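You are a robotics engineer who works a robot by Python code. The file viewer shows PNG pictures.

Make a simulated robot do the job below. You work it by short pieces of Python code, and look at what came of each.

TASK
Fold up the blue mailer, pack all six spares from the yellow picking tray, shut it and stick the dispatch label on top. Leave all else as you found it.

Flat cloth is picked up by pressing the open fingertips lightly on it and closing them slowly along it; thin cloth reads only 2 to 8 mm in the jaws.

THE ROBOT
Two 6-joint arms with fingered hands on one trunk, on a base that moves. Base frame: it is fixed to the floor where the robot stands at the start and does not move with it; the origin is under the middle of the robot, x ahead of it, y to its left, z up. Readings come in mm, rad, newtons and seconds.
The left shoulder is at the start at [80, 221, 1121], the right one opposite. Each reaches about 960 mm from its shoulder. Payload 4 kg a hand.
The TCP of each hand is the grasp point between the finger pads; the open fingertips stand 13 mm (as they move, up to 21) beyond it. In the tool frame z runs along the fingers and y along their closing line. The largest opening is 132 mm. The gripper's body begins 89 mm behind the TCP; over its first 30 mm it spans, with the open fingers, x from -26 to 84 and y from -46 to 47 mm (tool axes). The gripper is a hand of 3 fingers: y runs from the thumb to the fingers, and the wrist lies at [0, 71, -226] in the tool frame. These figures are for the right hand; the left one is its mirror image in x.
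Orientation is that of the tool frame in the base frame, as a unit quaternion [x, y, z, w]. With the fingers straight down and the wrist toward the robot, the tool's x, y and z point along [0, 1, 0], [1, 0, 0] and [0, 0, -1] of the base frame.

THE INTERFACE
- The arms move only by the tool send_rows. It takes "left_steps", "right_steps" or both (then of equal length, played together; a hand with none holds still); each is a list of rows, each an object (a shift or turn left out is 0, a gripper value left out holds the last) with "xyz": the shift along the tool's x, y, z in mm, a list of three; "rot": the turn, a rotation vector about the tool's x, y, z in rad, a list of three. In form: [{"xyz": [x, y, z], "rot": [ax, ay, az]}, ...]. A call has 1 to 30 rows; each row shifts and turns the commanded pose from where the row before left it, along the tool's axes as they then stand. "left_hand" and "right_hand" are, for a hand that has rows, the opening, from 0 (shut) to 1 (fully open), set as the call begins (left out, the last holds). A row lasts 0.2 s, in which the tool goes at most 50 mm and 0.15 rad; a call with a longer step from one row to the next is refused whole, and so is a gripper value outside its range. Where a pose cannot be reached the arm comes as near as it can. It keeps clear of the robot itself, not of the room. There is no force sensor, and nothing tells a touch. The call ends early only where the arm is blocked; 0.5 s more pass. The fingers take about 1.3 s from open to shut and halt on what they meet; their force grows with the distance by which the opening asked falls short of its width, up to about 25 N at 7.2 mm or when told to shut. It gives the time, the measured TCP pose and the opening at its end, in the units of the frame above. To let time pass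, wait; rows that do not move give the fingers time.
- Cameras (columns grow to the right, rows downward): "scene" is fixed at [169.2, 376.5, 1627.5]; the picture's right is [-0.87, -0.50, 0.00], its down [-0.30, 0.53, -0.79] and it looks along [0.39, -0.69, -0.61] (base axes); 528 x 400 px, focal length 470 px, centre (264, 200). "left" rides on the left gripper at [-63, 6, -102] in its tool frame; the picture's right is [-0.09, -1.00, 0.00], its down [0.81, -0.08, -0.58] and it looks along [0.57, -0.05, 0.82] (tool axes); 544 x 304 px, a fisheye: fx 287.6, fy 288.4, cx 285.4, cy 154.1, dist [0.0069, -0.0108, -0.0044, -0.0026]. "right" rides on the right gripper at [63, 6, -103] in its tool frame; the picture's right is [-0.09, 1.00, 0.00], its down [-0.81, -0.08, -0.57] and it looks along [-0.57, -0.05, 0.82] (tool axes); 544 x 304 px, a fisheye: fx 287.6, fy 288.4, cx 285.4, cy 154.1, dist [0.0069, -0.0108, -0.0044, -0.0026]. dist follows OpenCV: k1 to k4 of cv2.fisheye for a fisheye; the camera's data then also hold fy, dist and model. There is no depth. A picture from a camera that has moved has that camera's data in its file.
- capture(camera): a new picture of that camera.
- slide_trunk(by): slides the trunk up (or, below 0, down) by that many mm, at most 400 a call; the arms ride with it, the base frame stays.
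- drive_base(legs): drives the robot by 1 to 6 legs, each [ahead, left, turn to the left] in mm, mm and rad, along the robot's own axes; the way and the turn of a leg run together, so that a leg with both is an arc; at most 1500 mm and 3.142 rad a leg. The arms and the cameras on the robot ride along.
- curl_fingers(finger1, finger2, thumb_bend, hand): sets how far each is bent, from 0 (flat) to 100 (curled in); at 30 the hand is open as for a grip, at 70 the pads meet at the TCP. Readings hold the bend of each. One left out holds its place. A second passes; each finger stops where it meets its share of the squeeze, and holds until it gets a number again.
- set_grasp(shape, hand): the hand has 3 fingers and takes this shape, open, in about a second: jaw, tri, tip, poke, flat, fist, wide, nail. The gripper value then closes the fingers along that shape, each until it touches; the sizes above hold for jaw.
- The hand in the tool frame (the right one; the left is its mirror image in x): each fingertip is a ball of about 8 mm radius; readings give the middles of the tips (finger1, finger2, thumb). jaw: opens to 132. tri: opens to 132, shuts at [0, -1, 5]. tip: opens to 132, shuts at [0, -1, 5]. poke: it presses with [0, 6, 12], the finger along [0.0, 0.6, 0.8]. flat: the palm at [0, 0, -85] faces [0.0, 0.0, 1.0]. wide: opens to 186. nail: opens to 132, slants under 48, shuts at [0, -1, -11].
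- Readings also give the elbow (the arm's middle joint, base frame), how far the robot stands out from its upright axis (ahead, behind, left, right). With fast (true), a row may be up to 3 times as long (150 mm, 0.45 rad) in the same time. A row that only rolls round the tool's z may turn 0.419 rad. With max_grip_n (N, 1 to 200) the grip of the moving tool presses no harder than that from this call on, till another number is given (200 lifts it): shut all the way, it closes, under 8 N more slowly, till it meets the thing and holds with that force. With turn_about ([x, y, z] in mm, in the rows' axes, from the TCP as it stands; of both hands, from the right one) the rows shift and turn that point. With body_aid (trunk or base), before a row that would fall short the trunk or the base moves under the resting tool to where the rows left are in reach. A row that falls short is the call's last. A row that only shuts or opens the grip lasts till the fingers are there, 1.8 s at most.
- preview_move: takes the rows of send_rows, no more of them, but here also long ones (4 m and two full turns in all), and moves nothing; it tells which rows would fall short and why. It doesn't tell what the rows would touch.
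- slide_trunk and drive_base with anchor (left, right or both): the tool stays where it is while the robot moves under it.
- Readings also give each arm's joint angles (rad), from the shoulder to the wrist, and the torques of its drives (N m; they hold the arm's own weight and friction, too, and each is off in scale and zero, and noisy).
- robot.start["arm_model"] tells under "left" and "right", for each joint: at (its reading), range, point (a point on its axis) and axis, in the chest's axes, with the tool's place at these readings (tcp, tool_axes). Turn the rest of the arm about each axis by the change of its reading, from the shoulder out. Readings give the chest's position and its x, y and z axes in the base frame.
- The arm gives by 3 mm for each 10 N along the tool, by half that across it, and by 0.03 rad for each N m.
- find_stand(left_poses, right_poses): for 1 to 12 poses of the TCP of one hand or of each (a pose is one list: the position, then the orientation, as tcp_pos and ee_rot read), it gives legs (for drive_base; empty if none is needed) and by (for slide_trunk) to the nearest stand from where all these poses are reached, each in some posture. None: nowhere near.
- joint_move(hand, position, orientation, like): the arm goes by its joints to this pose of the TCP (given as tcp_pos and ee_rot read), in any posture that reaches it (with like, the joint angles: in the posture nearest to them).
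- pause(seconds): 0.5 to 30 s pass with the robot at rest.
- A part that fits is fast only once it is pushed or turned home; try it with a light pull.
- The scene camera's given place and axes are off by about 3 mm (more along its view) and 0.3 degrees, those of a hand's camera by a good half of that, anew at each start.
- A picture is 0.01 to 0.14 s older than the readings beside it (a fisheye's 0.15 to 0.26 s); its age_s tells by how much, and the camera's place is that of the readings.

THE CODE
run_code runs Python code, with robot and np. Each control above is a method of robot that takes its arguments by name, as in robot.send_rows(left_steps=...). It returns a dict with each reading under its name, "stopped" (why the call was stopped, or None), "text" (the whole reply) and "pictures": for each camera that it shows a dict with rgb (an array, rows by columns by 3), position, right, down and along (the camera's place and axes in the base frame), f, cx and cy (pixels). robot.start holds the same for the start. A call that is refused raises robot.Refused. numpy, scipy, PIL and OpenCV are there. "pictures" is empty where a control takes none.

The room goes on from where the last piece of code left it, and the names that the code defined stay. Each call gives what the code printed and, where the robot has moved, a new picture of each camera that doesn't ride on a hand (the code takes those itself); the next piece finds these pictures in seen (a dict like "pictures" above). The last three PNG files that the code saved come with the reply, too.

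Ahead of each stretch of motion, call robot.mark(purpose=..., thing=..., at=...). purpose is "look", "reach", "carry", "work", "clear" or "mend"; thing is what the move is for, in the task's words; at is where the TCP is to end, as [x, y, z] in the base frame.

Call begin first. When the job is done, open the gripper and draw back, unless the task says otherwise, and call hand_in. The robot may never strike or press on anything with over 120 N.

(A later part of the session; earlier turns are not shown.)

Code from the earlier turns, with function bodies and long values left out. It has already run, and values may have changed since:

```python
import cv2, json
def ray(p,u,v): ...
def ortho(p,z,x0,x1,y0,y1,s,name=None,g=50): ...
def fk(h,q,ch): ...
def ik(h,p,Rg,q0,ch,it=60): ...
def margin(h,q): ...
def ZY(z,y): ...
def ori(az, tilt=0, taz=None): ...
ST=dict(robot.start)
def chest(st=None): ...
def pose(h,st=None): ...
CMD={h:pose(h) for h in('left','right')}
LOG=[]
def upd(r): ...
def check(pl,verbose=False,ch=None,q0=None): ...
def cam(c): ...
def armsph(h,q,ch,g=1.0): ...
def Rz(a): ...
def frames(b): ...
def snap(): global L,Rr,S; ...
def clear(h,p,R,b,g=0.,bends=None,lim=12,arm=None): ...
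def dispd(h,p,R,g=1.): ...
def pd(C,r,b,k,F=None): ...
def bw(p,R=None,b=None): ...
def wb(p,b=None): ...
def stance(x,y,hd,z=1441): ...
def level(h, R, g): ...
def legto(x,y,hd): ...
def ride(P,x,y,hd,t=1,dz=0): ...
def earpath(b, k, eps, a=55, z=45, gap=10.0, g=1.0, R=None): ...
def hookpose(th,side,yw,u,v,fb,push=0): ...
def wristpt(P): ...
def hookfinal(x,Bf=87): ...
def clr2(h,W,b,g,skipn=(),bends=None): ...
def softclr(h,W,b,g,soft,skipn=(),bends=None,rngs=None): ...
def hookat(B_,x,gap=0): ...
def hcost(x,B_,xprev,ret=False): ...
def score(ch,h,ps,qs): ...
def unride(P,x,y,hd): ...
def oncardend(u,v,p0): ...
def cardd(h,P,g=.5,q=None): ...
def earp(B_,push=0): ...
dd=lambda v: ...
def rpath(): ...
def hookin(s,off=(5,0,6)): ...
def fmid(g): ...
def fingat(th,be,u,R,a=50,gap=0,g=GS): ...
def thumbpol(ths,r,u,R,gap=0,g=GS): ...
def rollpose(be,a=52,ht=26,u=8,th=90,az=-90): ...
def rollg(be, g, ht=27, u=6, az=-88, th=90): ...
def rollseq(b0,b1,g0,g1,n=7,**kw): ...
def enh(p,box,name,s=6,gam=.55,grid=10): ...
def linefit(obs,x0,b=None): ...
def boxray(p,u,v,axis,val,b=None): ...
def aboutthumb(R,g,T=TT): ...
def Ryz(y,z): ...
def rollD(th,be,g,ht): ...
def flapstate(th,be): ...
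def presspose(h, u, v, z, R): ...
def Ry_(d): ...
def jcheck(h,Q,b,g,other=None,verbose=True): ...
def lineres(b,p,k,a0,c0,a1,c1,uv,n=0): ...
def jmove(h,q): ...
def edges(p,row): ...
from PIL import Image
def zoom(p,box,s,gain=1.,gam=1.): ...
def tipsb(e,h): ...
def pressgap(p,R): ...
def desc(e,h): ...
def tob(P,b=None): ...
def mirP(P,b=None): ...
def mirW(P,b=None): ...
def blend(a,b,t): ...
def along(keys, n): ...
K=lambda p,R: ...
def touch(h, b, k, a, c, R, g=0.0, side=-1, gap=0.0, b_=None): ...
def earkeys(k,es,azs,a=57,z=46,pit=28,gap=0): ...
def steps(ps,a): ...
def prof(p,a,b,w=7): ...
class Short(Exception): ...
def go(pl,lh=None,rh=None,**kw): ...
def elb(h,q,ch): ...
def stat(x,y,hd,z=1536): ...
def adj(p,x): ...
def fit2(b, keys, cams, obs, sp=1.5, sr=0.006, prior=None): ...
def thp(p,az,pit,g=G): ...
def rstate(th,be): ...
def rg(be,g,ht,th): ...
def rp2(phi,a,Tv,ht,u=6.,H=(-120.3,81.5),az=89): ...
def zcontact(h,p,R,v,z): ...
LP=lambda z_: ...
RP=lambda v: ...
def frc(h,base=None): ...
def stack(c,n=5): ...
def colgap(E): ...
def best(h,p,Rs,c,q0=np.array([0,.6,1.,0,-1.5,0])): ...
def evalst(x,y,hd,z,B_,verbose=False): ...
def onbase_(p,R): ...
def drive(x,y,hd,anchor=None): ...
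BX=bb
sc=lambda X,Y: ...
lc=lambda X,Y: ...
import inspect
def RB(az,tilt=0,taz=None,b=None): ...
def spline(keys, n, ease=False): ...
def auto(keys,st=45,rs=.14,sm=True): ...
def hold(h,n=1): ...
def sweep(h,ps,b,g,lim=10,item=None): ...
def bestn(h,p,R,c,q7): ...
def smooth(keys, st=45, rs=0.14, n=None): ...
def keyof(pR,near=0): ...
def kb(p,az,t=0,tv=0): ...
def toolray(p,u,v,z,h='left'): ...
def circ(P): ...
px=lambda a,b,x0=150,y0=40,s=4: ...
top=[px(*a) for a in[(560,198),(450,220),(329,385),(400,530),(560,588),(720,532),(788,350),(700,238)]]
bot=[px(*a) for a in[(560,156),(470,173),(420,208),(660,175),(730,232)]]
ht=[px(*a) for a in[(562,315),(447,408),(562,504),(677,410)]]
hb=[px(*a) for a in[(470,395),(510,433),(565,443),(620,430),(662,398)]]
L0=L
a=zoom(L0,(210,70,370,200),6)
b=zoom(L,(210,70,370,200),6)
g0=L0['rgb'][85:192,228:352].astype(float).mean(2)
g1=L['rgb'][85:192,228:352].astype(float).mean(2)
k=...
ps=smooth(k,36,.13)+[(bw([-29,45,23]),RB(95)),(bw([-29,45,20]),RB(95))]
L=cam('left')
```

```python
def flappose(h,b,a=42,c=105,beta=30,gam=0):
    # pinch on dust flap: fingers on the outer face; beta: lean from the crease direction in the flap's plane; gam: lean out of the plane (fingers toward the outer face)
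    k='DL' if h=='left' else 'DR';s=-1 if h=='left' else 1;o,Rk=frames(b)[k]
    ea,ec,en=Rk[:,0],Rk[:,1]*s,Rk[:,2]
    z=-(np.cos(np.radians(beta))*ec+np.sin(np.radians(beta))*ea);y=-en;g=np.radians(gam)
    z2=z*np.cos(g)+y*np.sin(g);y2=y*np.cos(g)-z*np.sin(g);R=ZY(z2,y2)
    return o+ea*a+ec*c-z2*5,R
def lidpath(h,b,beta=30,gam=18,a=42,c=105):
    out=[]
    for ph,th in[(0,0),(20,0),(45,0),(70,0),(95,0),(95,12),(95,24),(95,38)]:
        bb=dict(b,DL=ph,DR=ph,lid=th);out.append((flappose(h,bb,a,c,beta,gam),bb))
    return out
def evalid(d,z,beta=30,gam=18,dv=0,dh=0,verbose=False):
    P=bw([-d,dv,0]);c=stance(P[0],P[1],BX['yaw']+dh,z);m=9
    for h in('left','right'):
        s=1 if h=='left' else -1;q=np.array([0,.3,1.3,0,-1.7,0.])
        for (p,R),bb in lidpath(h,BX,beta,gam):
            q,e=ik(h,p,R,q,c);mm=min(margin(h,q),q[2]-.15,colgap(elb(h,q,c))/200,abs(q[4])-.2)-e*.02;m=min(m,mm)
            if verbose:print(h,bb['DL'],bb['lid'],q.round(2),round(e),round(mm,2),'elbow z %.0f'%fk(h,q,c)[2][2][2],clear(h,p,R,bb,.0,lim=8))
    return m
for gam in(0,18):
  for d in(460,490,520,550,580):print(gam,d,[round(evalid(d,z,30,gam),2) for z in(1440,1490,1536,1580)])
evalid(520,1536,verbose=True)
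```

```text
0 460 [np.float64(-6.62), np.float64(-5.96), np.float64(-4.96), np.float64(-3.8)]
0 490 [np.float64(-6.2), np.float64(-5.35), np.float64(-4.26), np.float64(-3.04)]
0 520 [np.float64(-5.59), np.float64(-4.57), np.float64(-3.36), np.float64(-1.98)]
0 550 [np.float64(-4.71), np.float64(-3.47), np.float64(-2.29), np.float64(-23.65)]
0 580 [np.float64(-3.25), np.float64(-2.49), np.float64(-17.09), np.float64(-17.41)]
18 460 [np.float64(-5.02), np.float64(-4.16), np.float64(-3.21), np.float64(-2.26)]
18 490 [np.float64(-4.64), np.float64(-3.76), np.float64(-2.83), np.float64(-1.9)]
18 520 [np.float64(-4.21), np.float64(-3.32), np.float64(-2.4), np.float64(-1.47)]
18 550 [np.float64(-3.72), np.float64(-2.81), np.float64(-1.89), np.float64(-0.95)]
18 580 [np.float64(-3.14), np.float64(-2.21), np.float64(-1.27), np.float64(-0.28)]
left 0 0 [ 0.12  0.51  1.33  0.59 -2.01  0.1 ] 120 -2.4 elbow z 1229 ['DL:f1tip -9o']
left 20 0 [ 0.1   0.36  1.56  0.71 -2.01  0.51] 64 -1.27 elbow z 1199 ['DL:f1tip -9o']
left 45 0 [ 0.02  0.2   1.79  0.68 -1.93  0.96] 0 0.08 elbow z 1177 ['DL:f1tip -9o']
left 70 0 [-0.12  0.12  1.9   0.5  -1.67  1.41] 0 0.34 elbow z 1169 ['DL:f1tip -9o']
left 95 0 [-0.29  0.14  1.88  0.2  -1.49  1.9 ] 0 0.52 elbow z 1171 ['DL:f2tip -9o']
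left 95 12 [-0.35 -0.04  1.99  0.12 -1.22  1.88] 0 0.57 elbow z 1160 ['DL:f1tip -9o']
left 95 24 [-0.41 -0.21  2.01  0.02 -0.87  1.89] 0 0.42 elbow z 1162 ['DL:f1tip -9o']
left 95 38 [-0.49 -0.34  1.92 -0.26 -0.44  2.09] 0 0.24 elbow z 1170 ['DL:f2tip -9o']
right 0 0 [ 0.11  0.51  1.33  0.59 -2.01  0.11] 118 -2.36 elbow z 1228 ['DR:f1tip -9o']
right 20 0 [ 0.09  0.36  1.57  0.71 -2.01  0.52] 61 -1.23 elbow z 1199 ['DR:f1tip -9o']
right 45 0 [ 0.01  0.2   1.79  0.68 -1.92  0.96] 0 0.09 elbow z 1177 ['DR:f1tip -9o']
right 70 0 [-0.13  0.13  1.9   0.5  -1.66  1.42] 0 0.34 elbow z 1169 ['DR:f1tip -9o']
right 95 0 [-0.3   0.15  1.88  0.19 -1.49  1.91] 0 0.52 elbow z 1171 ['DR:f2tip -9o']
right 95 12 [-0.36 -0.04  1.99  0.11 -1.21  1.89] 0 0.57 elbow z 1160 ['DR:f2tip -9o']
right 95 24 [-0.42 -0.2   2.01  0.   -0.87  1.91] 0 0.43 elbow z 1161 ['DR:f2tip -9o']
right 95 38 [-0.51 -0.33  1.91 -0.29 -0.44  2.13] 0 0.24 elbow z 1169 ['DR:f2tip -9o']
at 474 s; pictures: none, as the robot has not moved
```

```python
def flappose(h,b,a=42,c=105,beta=30,gam=0,sg=1):
    # sg=+1: thumb on the outer face; gam>0: wrist leans to the outer side
    k='DL' if h=='left' else 'DR';s=-1 if h=='left' else 1;o,Rk=frames(b)[k]
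    ea,ec,en=Rk[:,0],Rk[:,1]*s,Rk[:,2]
    z=-(np.cos(np.radians(beta))*ec+np.sin(np.radians(beta))*ea);g=np.radians(gam)
    z2=z*np.cos(g)+en*np.sin(g);y2=sg*(en*np.cos(g)-z*np.sin(g));R=ZY(z2,y2)
    return o+ea*a+ec*c-z2*5,R
def lidpath(h,b,beta=30,gam=(0,15),a=42,c=105,sg=1):
    out=[]
    for ph,th in[(0,0),(20,0),(45,0),(70,0),(95,0),(95,12),(95,24),(95,38)]:
        bb=dict(b,DL=ph,DR=ph,lid=th);bt=beta if np.isscalar(beta) else np.interp(ph+th*2,[0,95,171],beta)
        out.append((flappose(h,bb,a,c,bt,np.interp(ph,[0,95],gam),sg),bb))
    return out
def evalid(d,z,beta=30,gam=(0,15),sg=1,dv=0,dh=0,verbose=False):
    P=bw([-d,dv,0]);c=stance(P[0],P[1],BX['yaw']+dh,z);m=9;Q={}
    for h in('left','right'):
        q=np.array([0,.3,1.3,0,-1.,-2.5 if sg>0 else 0]);Q[h]=[]
        for (p,R),bb in lidpath(h,BX,beta,gam,sg=sg):
            q,e=ik(h,p,R,q,c);mm=min(margin(h,q),q[2]-.15,colgap(elb(h,q,c))/200,abs(q[4])-.2)-e*.02;m=min(m,mm);Q[h].append(q)
            if verbose and h=='left':print(h,bb['DL'],bb['lid'],q.round(2),round(e),round(mm,2),'elbow z %.0f'%fk(h,q,c)[2][2][2],clear(h,p,R,bb,.0,lim=8))
    if verbose:
        for a,b_ in zip(Q['left'],Q['right']):
            C1,r1=armsph('left',a,c,.1);C2,r2=armsph('right',b_,c,.1);print(round((np.linalg.norm(C1[:,None]-C2[None],axis=2)-r1[:,None]-r2[None]).min()),end=' ')
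    return m
for be in(20,35,50):
  for d in(460,520,580):print(be,d,[round(float(evalid(d,z,be)),2) for z in(1440,1490,1536,1580)])
evalid(520,1536,35,verbose=True)
```

```text
20 460 [-1.47, -0.52, -0.01, -0.24]
20 520 [-0.87, -0.02, -0.09, -0.33]
20 580 [-0.2, -0.02, -0.24, -0.49]
35 460 [0.04, 0.06, -0.09, -0.54]
35 520 [0.1, 0.04, -0.2, -0.65]
35 580 [0.07, -0.0, -0.44, -0.92]
50 460 [0.15, 0.04, -0.35, -0.98]
50 520 [0.12, 0.02, -0.5, -1.17]
50 580 [0.07, -0.21, -0.88, -1.65]
left 0 0 [ 0.15  0.32  1.56  0.57 -1.28 -3.  ] 10 -0.2 elbow z 1193 ['DL:f2tip -8i']
left 20 0 [ 0.1   0.2   1.74  0.31 -1.23 -2.67] 0 0.34 elbow z 1177 ['DL:f2tip -8i']
left 45 0 [-0.01  0.1   1.89 -0.05 -1.27 -2.16] 0 0.67 elbow z 1167 ['DL:f1tip -8i']
left 70 0 [-0.17  0.06  1.95 -0.39 -1.43 -1.67] 0 0.58 elbow z 1164 ['DL:f1tip -8i']
left 95 0 [-0.32  0.1   1.91 -0.62 -1.68 -1.22] 0 0.33 elbow z 1167 ['DL:f2tip -8i']
left 95 12 [-0.38 -0.09  2.   -0.7  -1.46 -1.02] 0 0.52 elbow z 1160 ['DL:f2tip -8i']
left 95 24 [-0.45 -0.24  1.99 -0.87 -1.24 -0.73] 0 0.42 elbow z 1163 ['DL:f1tip -8i']
left 95 38 [-0.53 -0.34  1.86 -1.18 -1.07 -0.28] 0 0.44 elbow z 1170 ['DL:f2tip -8i']
277 268 240 192 68 68 68 68
at 474 s; pictures: none, as the robot has not moved
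```

```python
def evalpack(d,z,dv=0,dh=0,verbose=False):
    P=bw([-d,dv,0]);c=stance(P[0],P[1],BX['yaw']+dh,z);ms={}
    for k,xy,azs in(('gask',(980,7),(189,)),('gaskL',(980,7),(99,)),('gear',(1044,-104),(165,)),('ring',(1132,-113),(150,)),('red',(1103,-9),(150,)),('redW',(1103,-9),(240,))):
        for az in azs:
            q,e,m,cg=bestn('left',[*xy,895],ori(az),c,2.);ms[k]=round(float(min(m,cg/200)-e*.02),2)
            if verbose:print('  ',k,az,q.round(2),'err %.0f m %.2f col %.0f'%(e,m,cg))
    for nm,az,p_,t in(('R',95,[0,-45,20],0),('over',110,[-10,60,115],5),('overR',100,[0,-40,100],5),('L',95,[-10,45,30],0)):
        q,e,m,cg=bestn('left',bw(p_),RB(az,t,0),c,1.5);ms[nm]=round(float(min(m,cg/200)-e*.02),2)
        if verbose:print('   box',az,p_,q.round(2),'err %.0f m %.2f col %.0f'%(e,m,cg))
    return ms
for d in(470,500):
  for z in(1460,1490,1536):print(d,z,evalpack(d,z))
for gm in((0,15),(-10,15),(10,15)):
  for be in((25,35,35),(35,35,35),(45,40,35)):print(gm,be,[[round(float(evalid(d,z,be,gm)),2) for z in(1430,1460,1490)] for d in(470,500)])
```

```text
470 1460 {'gask': -0.53, 'gaskL': 0.23, 'gear': 0.17, 'ring': 0.54, 'red': 0.72, 'redW': -9.37, 'R': 0.61, 'over': 0.45, 'overR': 0.52, 'L': 0.45}
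470 1490 {'gask': -0.5, 'gaskL': 0.3, 'gear': 0.2, 'ring': 0.6, 'red': 0.77, 'redW': -9.01, 'R': 0.68, 'over': 0.53, 'overR': 0.59, 'L': 0.52}
470 1536 {'gask': -0.46, 'gaskL': 0.41, 'gear': 0.24, 'ring': 0.4, 'red': 0.58, 'redW': -9.73, 'R': 0.79, 'over': 0.54, 'overR': 0.69, 'L': 0.63}
500 1460 {'gask': -0.78, 'gaskL': 0.28, 'gear': 0.16, 'ring': 0.56, 'red': 0.72, 'redW': -11.47, 'R': 0.61, 'over': 0.45, 'overR': 0.52, 'L': 0.46}
500 1490 {'gask': -0.77, 'gaskL': 0.35, 'gear': 0.18, 'ring': 0.44, 'red': 0.63, 'redW': -10.08, 'R': 0.68, 'over': 0.52, 'overR': 0.59, 'L': 0.52}
500 1536 {'gask': -0.76, 'gaskL': 0.47, 'gear': 0.22, 'ring': -0.13, 'red': 0.26, 'redW': -10.75, 'R': 0.79, 'over': 0.64, 'overR': 0.71, 'L': 0.63}
(0, 15) (25, 35, 35) [[0.03, 0.07, 0.04], [0.06, 0.07, 0.03]]
(0, 15) (35, 35, 35) [[0.03, 0.1, 0.05], [0.06, 0.09, 0.04]]
(0, 15) (45, 40, 35) [[0.11, 0.1, 0.05], [0.14, 0.09, 0.04]]
(-10, 15) (25, 35, 35) [[0.03, 0.09, 0.06], [0.06, 0.08, 0.05]]
(-10, 15) (35, 35, 35) [[0.03, 0.1, 0.07], [0.06, 0.11, 0.07]]
(-10, 15) (45, 40, 35) [[0.11, 0.12, 0.07], [0.14, 0.12, 0.06]]
(10, 15) (25, 35, 35) [[0.03, 0.06, 0.03], [0.06, 0.05, 0.02]]
(10, 15) (35, 35, 35) [[0.03, 0.08, 0.03], [0.06, 0.06, 0.02]]
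(10, 15) (45, 40, 35) [[0.11, 0.08, 0.02], [0.11, 0.06, 0.01]]
at 474 s; pictures: none, as the robot has not moved
```

```python
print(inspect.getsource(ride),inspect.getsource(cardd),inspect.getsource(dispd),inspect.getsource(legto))
TS=bw([-478,0,0]);print(TS,ST['robot x, y, heading'],legto(TS[0],TS[1],BX['yaw']))
b0=np.array(ST['robot x, y, heading']);dth=np.radians(BX['yaw'])-b0[2]
fw=lambda p,t=1:Rz(dth*t)@(np.array(p,float)-[b0[0],b0[1],0])+[b0[0]+(TS[0]-b0[0])*t,b0[1]+(TS[1]-b0[1])*t,0]
pre=Rz(-dth)@(np.array([972,0,985.])-[TS[0],TS[1],0])+[b0[0],b0[1],0];print(pre)
for t in(0,.5,1):
    P=(fw(CMD['right'][0],t),Rz(dth*t)@CMD['right'][1]);print(P[0].round(),cardd('right',P,0.),clear('right',*P,BX,0.,lim=60))
k=[keyof(CMD['left'],70),kb([-29,45,70],95),kb([-34,70,118],100,3),[800,-190,1010,130,0,0],[*pre,178-np.degrees(dth),0,0]]
ps=smooth(k,45,.145);print(len(ps),steps(ps,CMD['left']));check({'left':ps});sweep('left',ps,BX,.5,lim=12)
```

```text
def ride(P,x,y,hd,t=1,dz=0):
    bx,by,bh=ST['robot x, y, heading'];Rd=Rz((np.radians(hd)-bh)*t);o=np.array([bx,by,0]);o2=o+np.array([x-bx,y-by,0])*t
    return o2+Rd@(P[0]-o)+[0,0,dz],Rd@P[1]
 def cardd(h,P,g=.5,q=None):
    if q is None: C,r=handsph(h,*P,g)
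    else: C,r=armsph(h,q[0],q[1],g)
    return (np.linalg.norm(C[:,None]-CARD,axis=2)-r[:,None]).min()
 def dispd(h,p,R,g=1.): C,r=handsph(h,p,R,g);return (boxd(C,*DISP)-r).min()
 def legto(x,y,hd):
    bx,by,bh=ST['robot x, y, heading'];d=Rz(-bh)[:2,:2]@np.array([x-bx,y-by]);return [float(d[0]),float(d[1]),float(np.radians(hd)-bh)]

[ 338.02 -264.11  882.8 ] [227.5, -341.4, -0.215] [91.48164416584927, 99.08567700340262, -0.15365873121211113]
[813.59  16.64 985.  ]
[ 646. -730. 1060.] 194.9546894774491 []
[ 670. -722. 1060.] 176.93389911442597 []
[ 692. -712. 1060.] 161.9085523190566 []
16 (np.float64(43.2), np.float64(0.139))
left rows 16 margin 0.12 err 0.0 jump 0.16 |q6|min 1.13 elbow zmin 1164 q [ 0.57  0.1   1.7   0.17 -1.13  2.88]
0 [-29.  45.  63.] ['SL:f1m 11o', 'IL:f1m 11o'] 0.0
at 474 s; pictures: none, as the robot has not moved
```

```python
robot.mark(purpose='clear',thing='bearing',at=bw([-34,70,118]).round().tolist())
go(hold('left'),lh=.45)
robot.mark(purpose='reach',thing='gaskets',at=[980,7,895])
go({'left':ps})
mv,da=drive(TS[0],TS[1],BX['yaw'])
print(ST['robot x, y, heading'],chest()[0])
snap();Image.fromarray(zoom(L,(0,0,544,304),2)).save('l.png')
ims=[ortho(L,892,900,1060,-80,90,4,g=20),ortho(S,892,900,1060,-80,90,4,g=20)]
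Image.fromarray(np.hstack(ims)).save('o.png')
```

```text
left tcp [ 772.7 -385.7  901.4] dev [-0.4 -1.8 -1.4] rotdev [-0.004, -0.001, 0.0] grip 59.0 q [-0.17  0.26  1.26  0.7  -1.46  1.62]
left tcp [815.   15.3 980.4] dev [ 1.4 -1.3 -4.6] rotdev [-0.007, -0.007, 0.002] grip 59.1 q [ 0.58  0.1   1.71  0.18 -1.11  2.88]
['time: 481.5', 'trunk travel left (down, up): [-789.0, 51.0]', 'robot x, y, heading: [341.8, -270.7, -0.372]', 'stands out: [571.0, 290.0, 554.0, 493.0]']
left tcp [974.1 -10.  982. ] dev [-2.6 -1.3 -3. ] rotdev [-0.009, -0.003, 0.004] grip 59.1 q [ 0.57  0.1   1.71  0.18 -1.12  2.88]
right tcp [ 695.9 -720.7 1060.3] dev [ 1.5 -0.8 -0.2] rotdev [0.001, 0.001, 0.007] grip 0.0 q [ 0.58  0.01  1.87  0.4  -1.84 -1.43]
[341.8, -270.7, -0.372] [ 343.1 -270.4 1536.2]
at 482 s; pictures: scene, l.png, o.png
```

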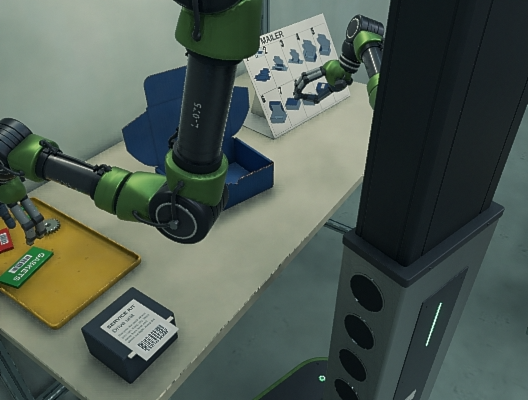

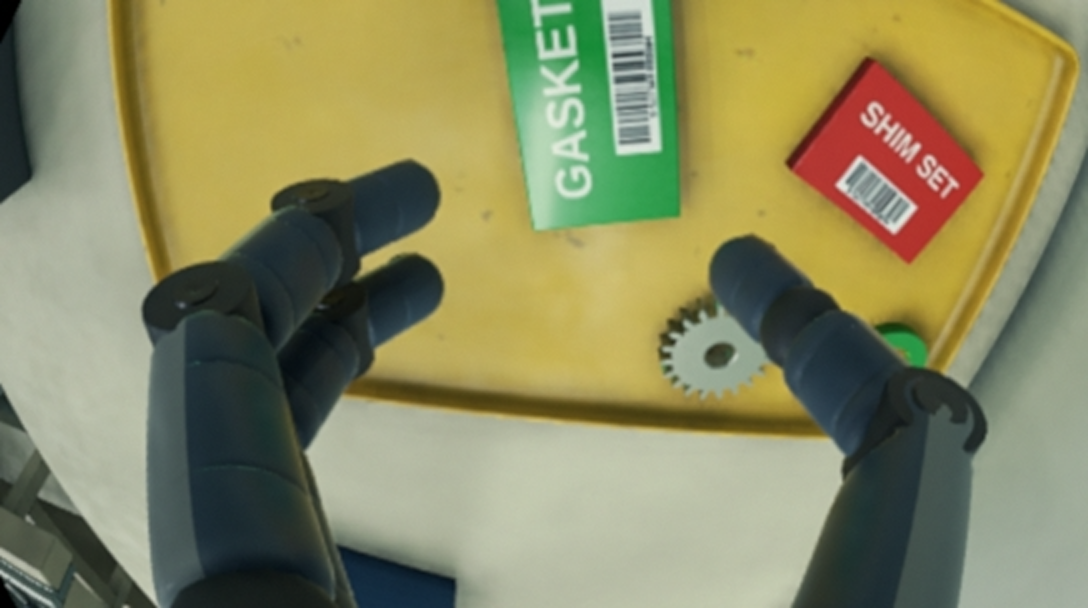

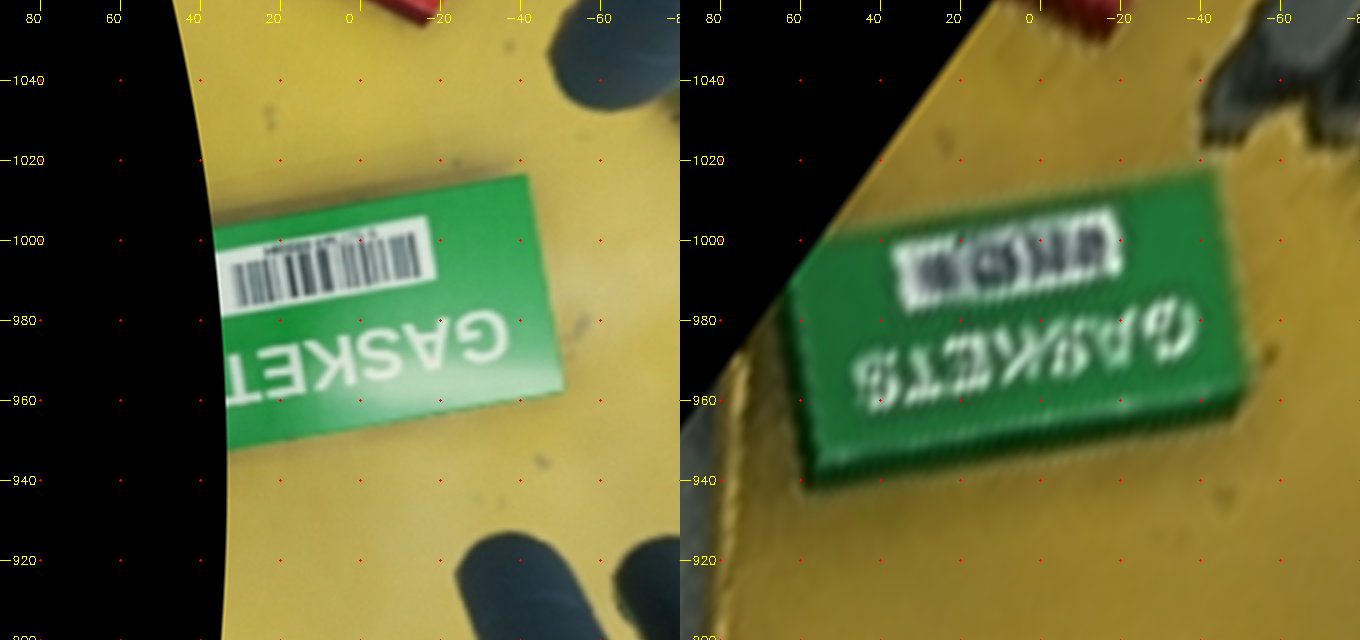

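```python
Rg=ori(183)
ps=smooth([keyof(CMD['left'],180),[981,5,935,182.5,0,0],[981.5,7.5,912,183,0,0]],30)+[(np.array([981.5,7.5,z]),Rg) for z in(903,899,897)]
check({'left':ps});go({'left':ps},lh=.53)
print(ST['left_fingertips'],ST['left_joint torques'],LOG[-2]['left_joint torques'])
L=cam('left');Image.fromarray(zoom(L,(100,0,480,260),3)).save('l.png')
```

```text
left rows 6 margin 0.08 err 0.0 jump 0.09 |q6|min 0.86 elbow zmin 1169 q [ 0.59  0.13  1.41  0.15 -0.86  2.91]
left tcp [983.4   3.8 897.4] dev [ 1.9 -3.7  0.4] rotdev [-0.007, 0.001, 0.004] grip 69.1 q [ 0.59  0.13  1.42  0.15 -0.86  2.92]
[[-12.2, 43.7, 5.3], [11.5, 42.9, 5.4], [-0.7, -43.5, 3.6]] [0.48, 7.8, 0.98, 4.68, -0.16, 0.3, -0.11] [0.14, 11.29, 0.85, 7.82, -0.07, 0.61, -0.01]
at 483 s; pictures: scene, l.png
```

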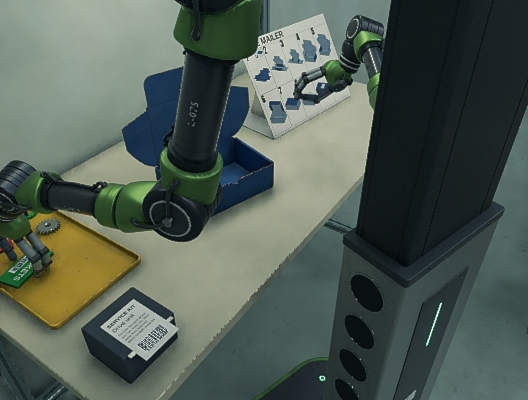

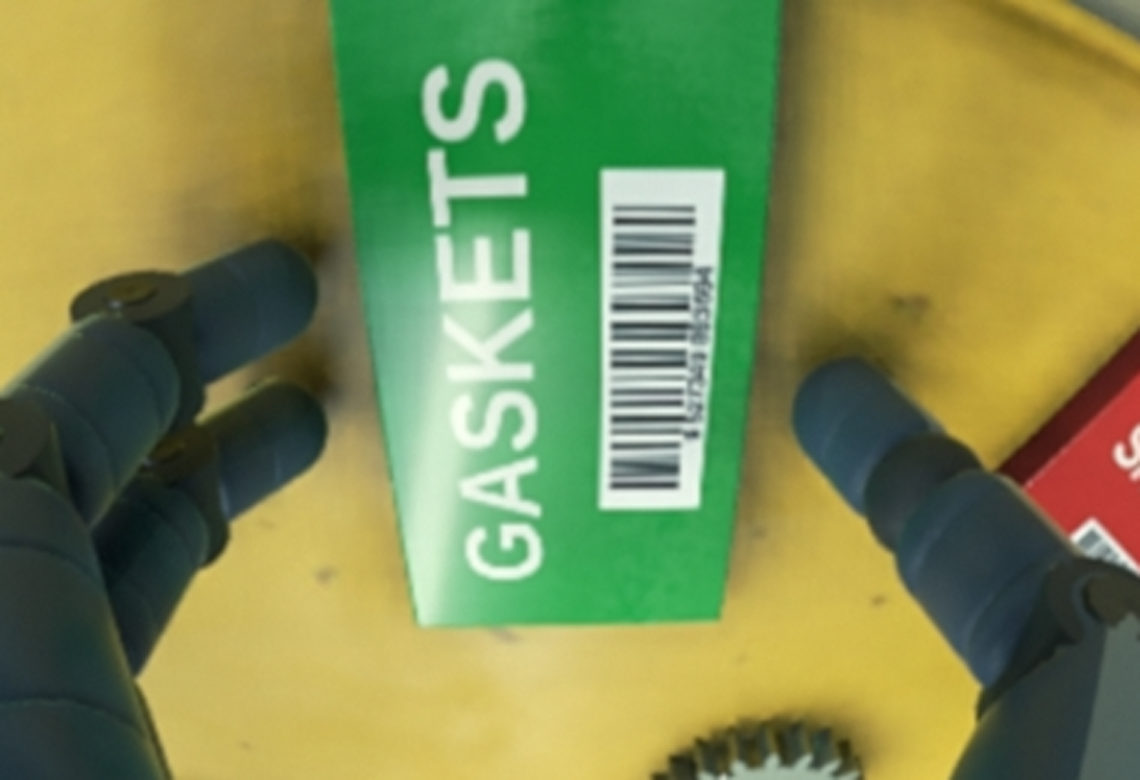

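```python
p=CMD['left'][0].copy()
go({'left':[(p+[0,0,1],Rg)]+[(p+[0,0,1],Rg)]*5},lh=0,max_grip_n=8);print(ST['left_fingertips']);La=cam('left')
robot.mark(purpose='carry',thing='gaskets',at=bw([2,-48,15]).round().tolist())
go({'left':[(p+[0,0,8],Rg),(p+[0,0,16],Rg),(p+[0,0,26],Rg)]});print(ST['left_fingertips'])
L=cam('left');Image.fromarray(np.hstack([zoom(La,(170,0,400,230),3),zoom(L,(170,0,400,230),3)])).save('l.png')
```

```text
left tcp [981.8   4.8 897.7] dev [ 0.3 -2.7 -0.3] rotdev [-0.007, 0.001, 0.004] grip 53.1 q [ 0.59  0.12  1.43  0.14 -0.87  2.92]
[[-11.9, 36.6, 4.7], [11.9, 34.3, 4.7], [0.5, -34.6, 3.7]]
left tcp [980.6   4.4 917.5] dev [-0.9 -3.1 -5.5] rotdev [-0.004, -0.004, 0.006] grip 52.8 q [ 0.59  0.11  1.51  0.14 -0.93  2.93]
[[-12.2, 35.3, 4.5], [11.2, 33.3, 4.8], [0.5, -34.6, 3.7]]
at 486 s; pictures: scene, l.png
```

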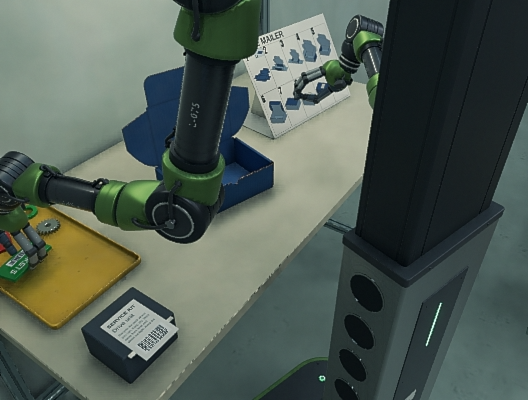

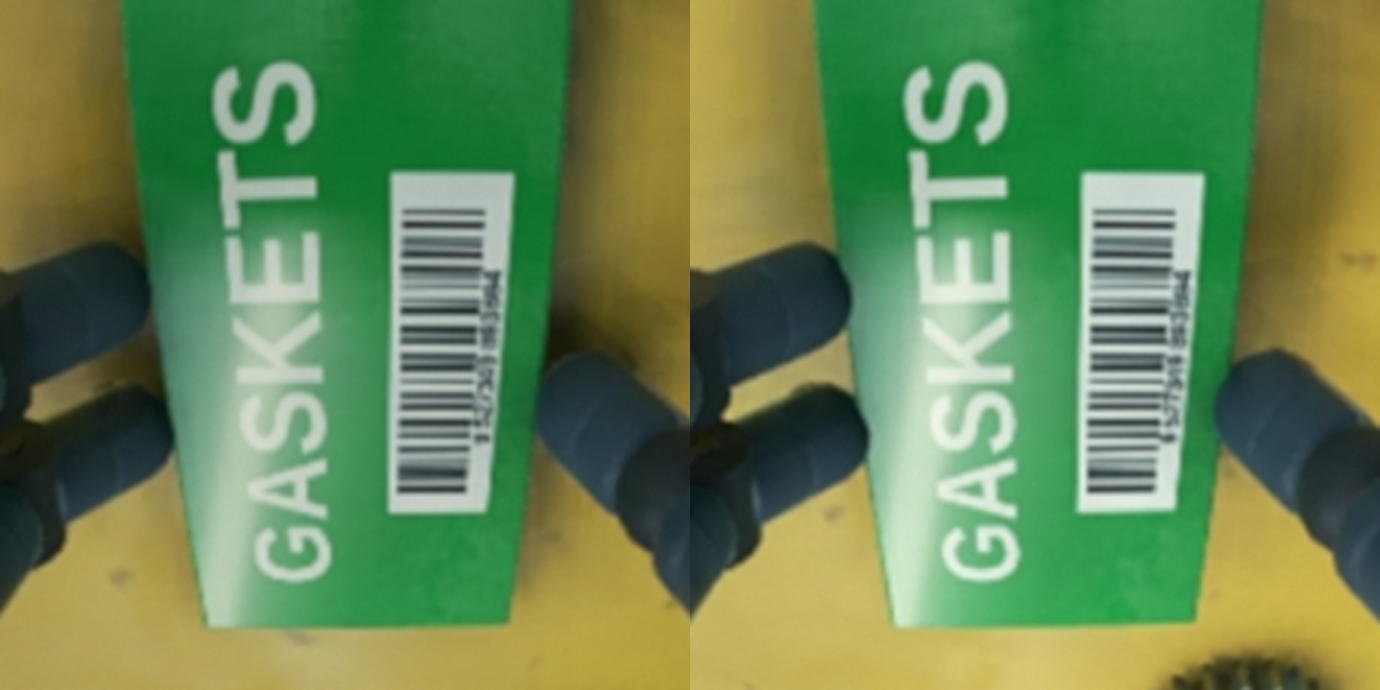

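```python
k=[keyof(CMD['left'],180),[970,-15,965,176,0,0],[900,-130,1005,135,0,0],kb([-28,140,126],105,2),kb([-12,0,118],90,2),kb([-2,-46,92],84,0),kb([0,-49,55],83.5,0),kb([0,-49,30],83.5,0)]
ps=smooth(k,36,.13)+[(bw([0,-49,22]),RB(83.5)),(bw([0,-49,18]),RB(83.5))];print(len(ps),steps(ps,CMD['left']));check({'left':ps});sweep('left',ps,BX,.42,lim=12)
def itemclear(ps,pts):
    F=frames(BX);m=(99,None)
    for i,(p,R) in enumerate(ps):
        C=p+np.array(pts)@R.T
        for k_ in('F','B','lid','DL','OL','IL','SL','IR'):
            d=pd(C,np.zeros(len(C)),BX,k_,F).min()
            if d<m[0]:m=(round(d,1),k_,i)
    return m
print(itemclear(ps,[(x,y,z) for x in np.linspace(-57,57,13) for y in(-33,0,33) for z in(4,14)]))
```

```text
24 (np.float64(34.4), np.float64(0.124))
left rows 24 margin 0.13 err 0.0 jump 0.13 |q6|min 1.04 elbow zmin 1160 q [-0.45  0.18  1.35  0.67 -1.33  1.81]
21 [  0. -49.  30.] ['lid:cam 10i', 'SR:thp 7i', 'IR:thp 7o'] 0.0
22 [  0. -49.  22.] ['base:f1tip 8i', 'lid:cam 9i', 'SR:thp 9i', 'IR:thp 7o', 'table:f1tip 10'] 0.0
23 [  0. -49.  18.] ['base:f1tip 4i', 'lid:cam 8i', 'SR:thp 11i', 'IR:thp 7o', 'table:f1tip 6'] 0.0
(np.float64(20.8), 'F', 23)
at 486 s; pictures: none, as the robot has not moved
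```

```python
go({'left':ps});print(ST['left_fingertips'],wb(pose('left')[0]))
L=cam('left');Image.fromarray(zoom(L,(0,0,544,304),2)).save('l.png')
```

```text
left tcp [ 767.1 -487.6  901. ] dev [ 0.9 -5.5  0.2] rotdev [-0.008, -0.0, 0.003] grip 52.8 q [-0.46  0.18  1.36  0.68 -1.32  1.82]
[[-11.6, 35.7, 5.2], [11.2, 33.3, 4.8], [0.5, -34.6, 3.7]] [  2.79 -53.84  18.2 ]
at 492 s; pictures: scene, l.png
```

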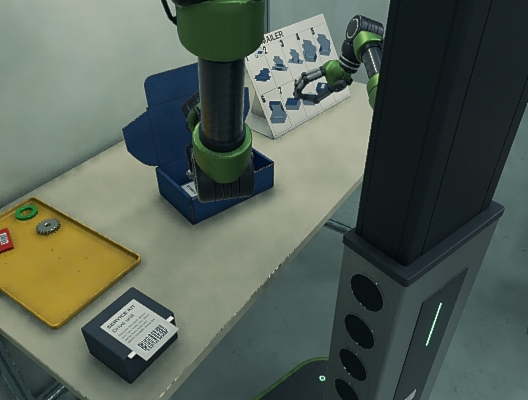

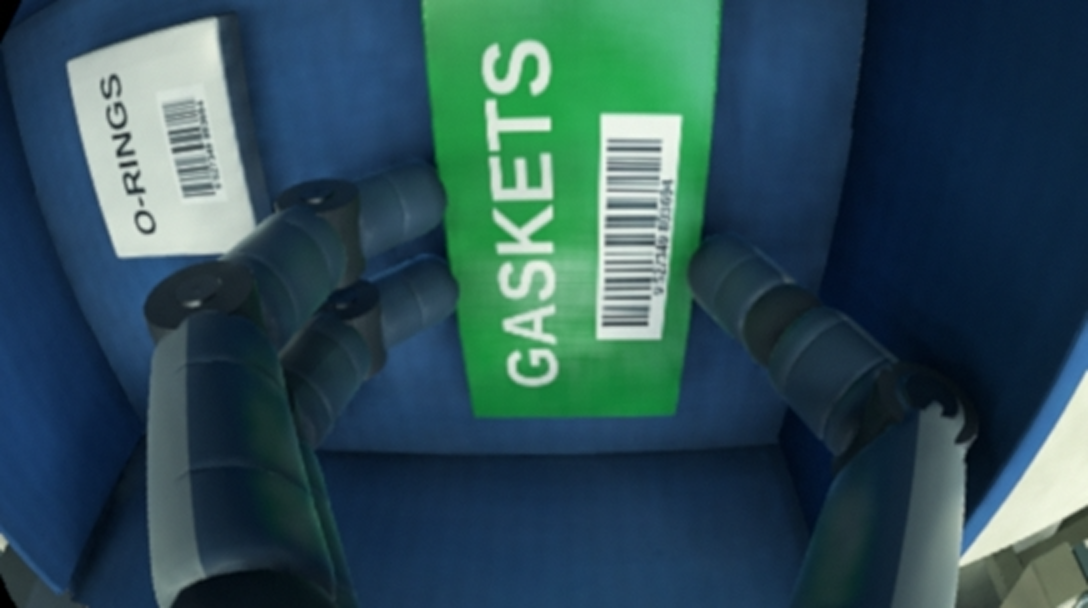

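```python
CMD['left']=(CMD['left'][0]+[0,-3.5,-2.5],CMD['left'][1])
p,R=CMD['left']
robot.mark(purpose='clear',thing='gaskets',at=bw([-5,-40,110]).round().tolist())
go({'left':[(p+[0,0,-2.5],R)]});go(hold('left'),lh=.5)
k=[keyof(CMD['left'],70),kb([0,-50,60],83.5),kb([-8,-30,112],90,2),kb([-22,150,128],115,3),[990,-120,1000,135,0,0],[1092,-16,970,148,0,0],[1100,-10,950,150,0,0]]
ps=smooth(k,45,.145);print(len(ps),steps(ps,CMD['left']));check({'left':ps});sweep('left',ps,BX,.5,lim=12)
```

```text
left tcp [ 767.2 -485.9  899.3] dev [ 1.  -0.3  3.5] rotdev [-0.008, -0.0, 0.003] grip 52.8 q [-0.46  0.18  1.35  0.68 -1.32  1.81]
left tcp [ 767.3 -485.8  899.2] dev [ 1.1 -0.2  3.4] rotdev [-0.006, -0.001, 0.003] grip 67.2 q [-0.46  0.18  1.35  0.68 -1.32  1.81]
16 (np.float64(44.1), np.float64(0.142))
left rows 16 margin 0.49 err 0.1 jump 0.22 |q6|min 1.04 elbow zmin 1158 q [ 0.58  0.51  1.02  0.53 -1.04  2.25]
0 [  0. -50.  57.] ['SR:thm 7o', 'IR:thm 7o'] 0.0
at 493 s; pictures: scene
```

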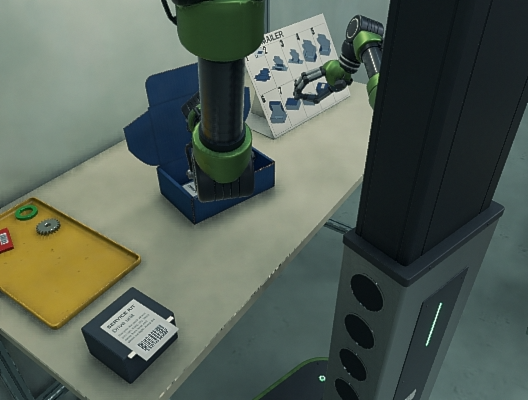

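```python
robot.mark(purpose='reach',thing='shim set',at=[1103,-9,897])
go({'left':ps})
snap();Image.fromarray(zoom(L,(0,0,544,304),2)).save('l.png')
ortho(L,893,1000,1200,-170,60,4,'o.png',g=20);print(wb(pose('left')[0]))
```

```text
left tcp [1098.2   -8.6  952. ] dev [-1.8  1.4  2. ] rotdev [-0.01, -0.006, 0.0] grip 65.3 q [ 0.59  0.49  1.07  0.54 -1.06  2.25]
[139.03 512.29  69.2 ]
at 497 s; pictures: scene, l.png, o.png
```

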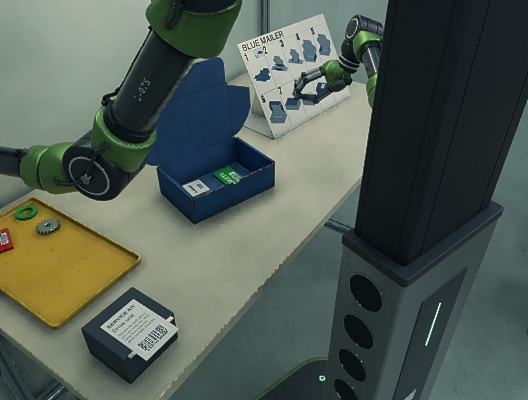

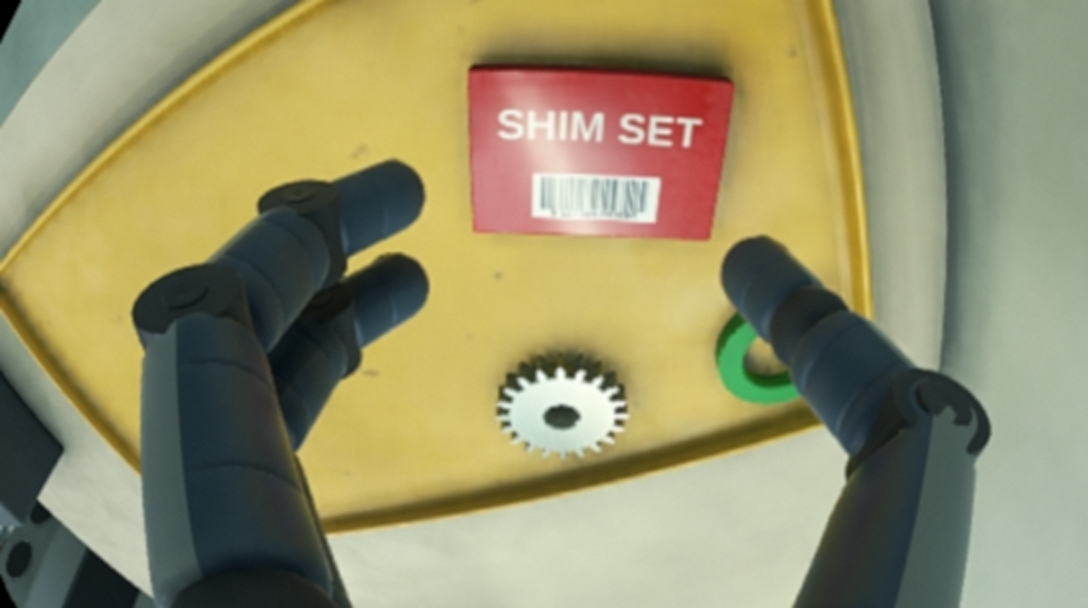

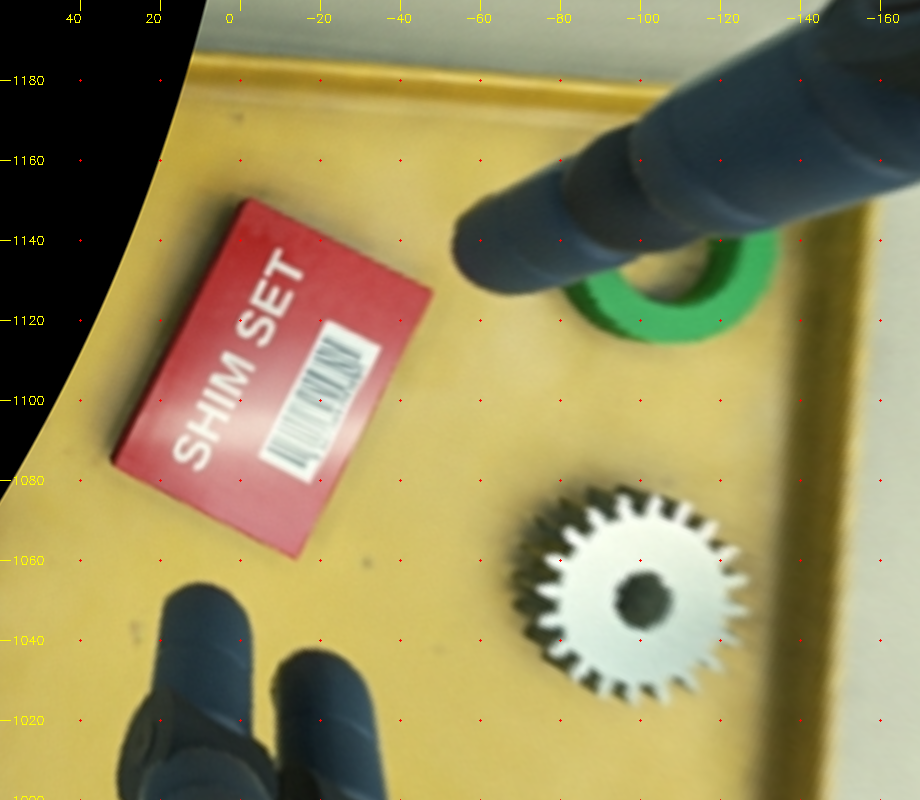

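```python
Rs_=ori(153)
ps=[(np.array([1104,-9.5,930.]),ori(152)),(np.array([1106,-9,912.]),Rs_)]+[(np.array([1106,-9,z]),Rs_) for z in(901,897,895)]
check({'left':ps});tq=ST['left_joint torques'];go({'left':ps},lh=.68)
print(ST['left_fingertips'],ST['left_joint torques'],tq)
L=cam('left');Image.fromarray(zoom(L,(100,0,480,260),3)).save('l.png')
```

```text
left rows 5 margin 0.70 err 0.1 jump 0.13 |q6|min 0.83 elbow zmin 1230 q [ 0.57  0.58  0.74  0.58 -0.83  2.18]
left tcp [1105.2   -8.5  898.1] dev [-0.8  0.5  3.1] rotdev [-0.01, 0.001, 0.006] grip 88.8 q [ 0.58  0.56  0.78  0.58 -0.85  2.18]
[[-11.9, 52.8, 5.4], [12.2, 52.9, 5.2], [-0.7, -54.3, 4.7]] [1.03, 16.32, 1.17, 5.71, -0.07, 0.38, -0.24] [0.45, 17.0, 0.77, 7.92, 0.24, 0.43, -0.1]
at 499 s; pictures: scene, l.png
```

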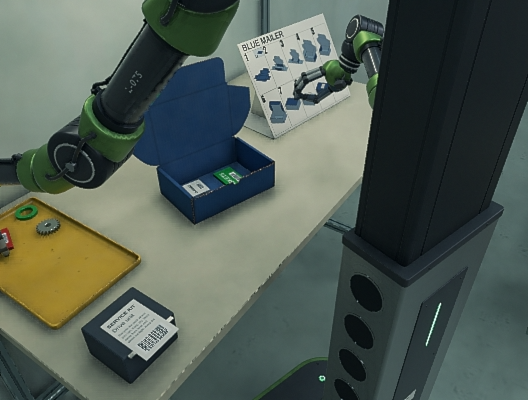

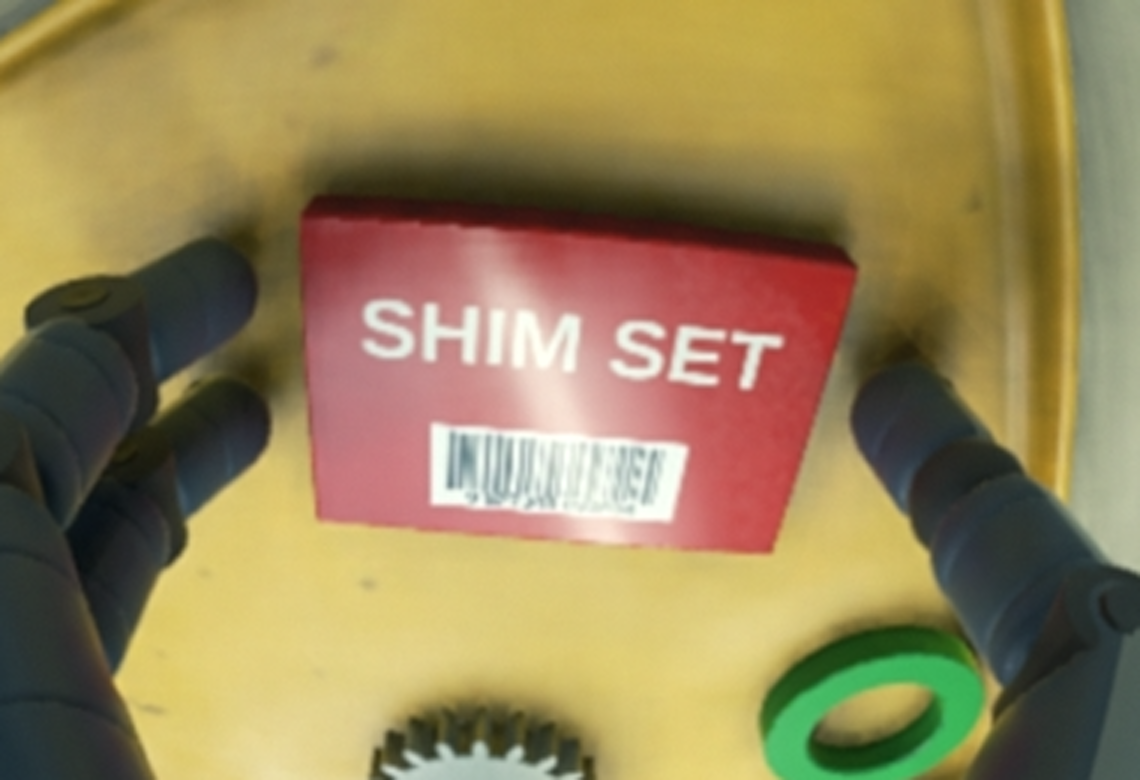

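```python
p=CMD['left'][0].copy()
go({'left':[(p+[0,0,-.5],Rs_)]*6},lh=0,max_grip_n=8);print(ST['left_fingertips']);La=cam('left')
robot.mark(purpose='carry',thing='shim set',at=bw([0,-40,24]).round().tolist())
go({'left':[(p+[0,0,7],Rs_),(p+[0,0,15],Rs_),(p+[0,0,25],Rs_)]});print(ST['left_fingertips'])
L=cam('left');Image.fromarray(np.hstack([zoom(La,(160,30,430,230),3),zoom(L,(160,30,430,230),3)])).save('l.png')
```

```text
left tcp [1106.3   -6.5  897.7] dev [0.3 2.5 3.2] rotdev [-0.004, 0.002, 0.003] grip 72.6 q [ 0.58  0.57  0.76  0.58 -0.84  2.19]
[[-11.7, 48.4, 4.9], [11.8, 48.1, 4.7], [-0.8, -43.5, 4.0]]
left tcp [1106.6   -8.   919.8] dev [ 0.6  1.  -0.2] rotdev [-0.01, -0.004, 0.003] grip 72.7 q [ 0.58  0.53  0.9   0.55 -0.92  2.24]
[[-11.5, 46.9, 4.4], [11.3, 46.5, 5.7], [-0.8, -43.5, 4.0]]
at 502 s; pictures: scene, l.png
```

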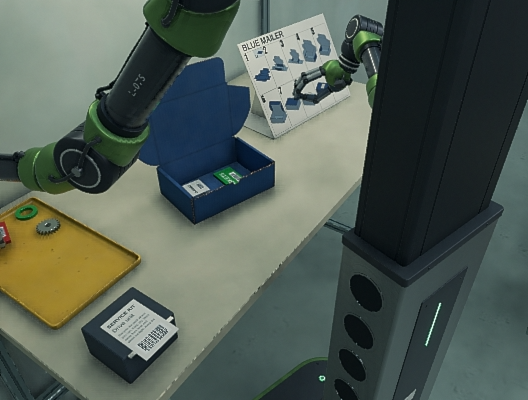

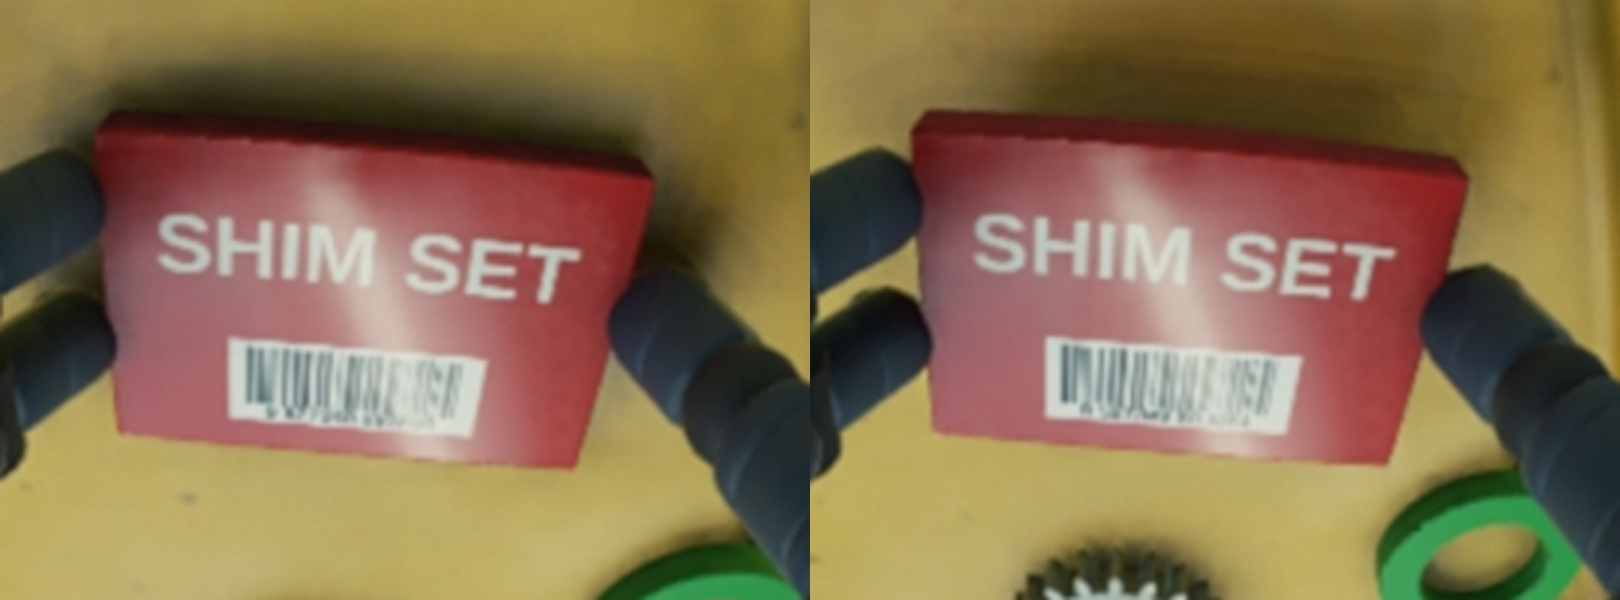

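```python
k=[keyof(CMD['left'],150),[1090,-25,965,150,0,0],[960,-130,1005,128,0,0],kb([-24,150,126],108,2),kb([-10,10,118],94,2),kb([0,-37,95],90,0),kb([1,-39,60],90,0),kb([1,-39,38],90,0)]
ps=smooth(k,36,.13)+[(bw([1,-39,29]),RB(90)),(bw([1,-39,24]),RB(90))];print(len(ps),steps(ps,CMD['left']));check({'left':ps});sweep('left',ps,BX,.6,lim=8)
print(itemclear(ps,[(x,y,z) for x in(-28,0,28) for y in np.linspace(-42,42,7) for z in(4,14)]))
go({'left':ps});print(ST['left_fingertips'],wb(pose('left')[0]))
L=cam('left');Image.fromarray(zoom(L,(0,0,544,304),2)).save('l.png')
```

```text
22 (np.float64(34.7), np.float64(0.125))
left rows 22 margin 0.41 err 0.1 jump 0.18 |q6|min 1.04 elbow zmin 1160 q [-0.44  0.15  1.42  0.65 -1.29  1.92]
(np.float64(30.1), 'SL', 13)
left tcp [ 770.7 -474.7  909.6] dev [-0.1 -1.6  2.8] rotdev [-0.009, -0.002, 0.003] grip 72.6 q [-0.44  0.14  1.44  0.65 -1.29  1.92]
[[-11.5, 46.9, 4.4], [11.3, 46.5, 5.7], [-0.8, -43.5, 4.0]] [  1.5  -40.51  26.8 ]
at 507 s; pictures: scene, l.png
```

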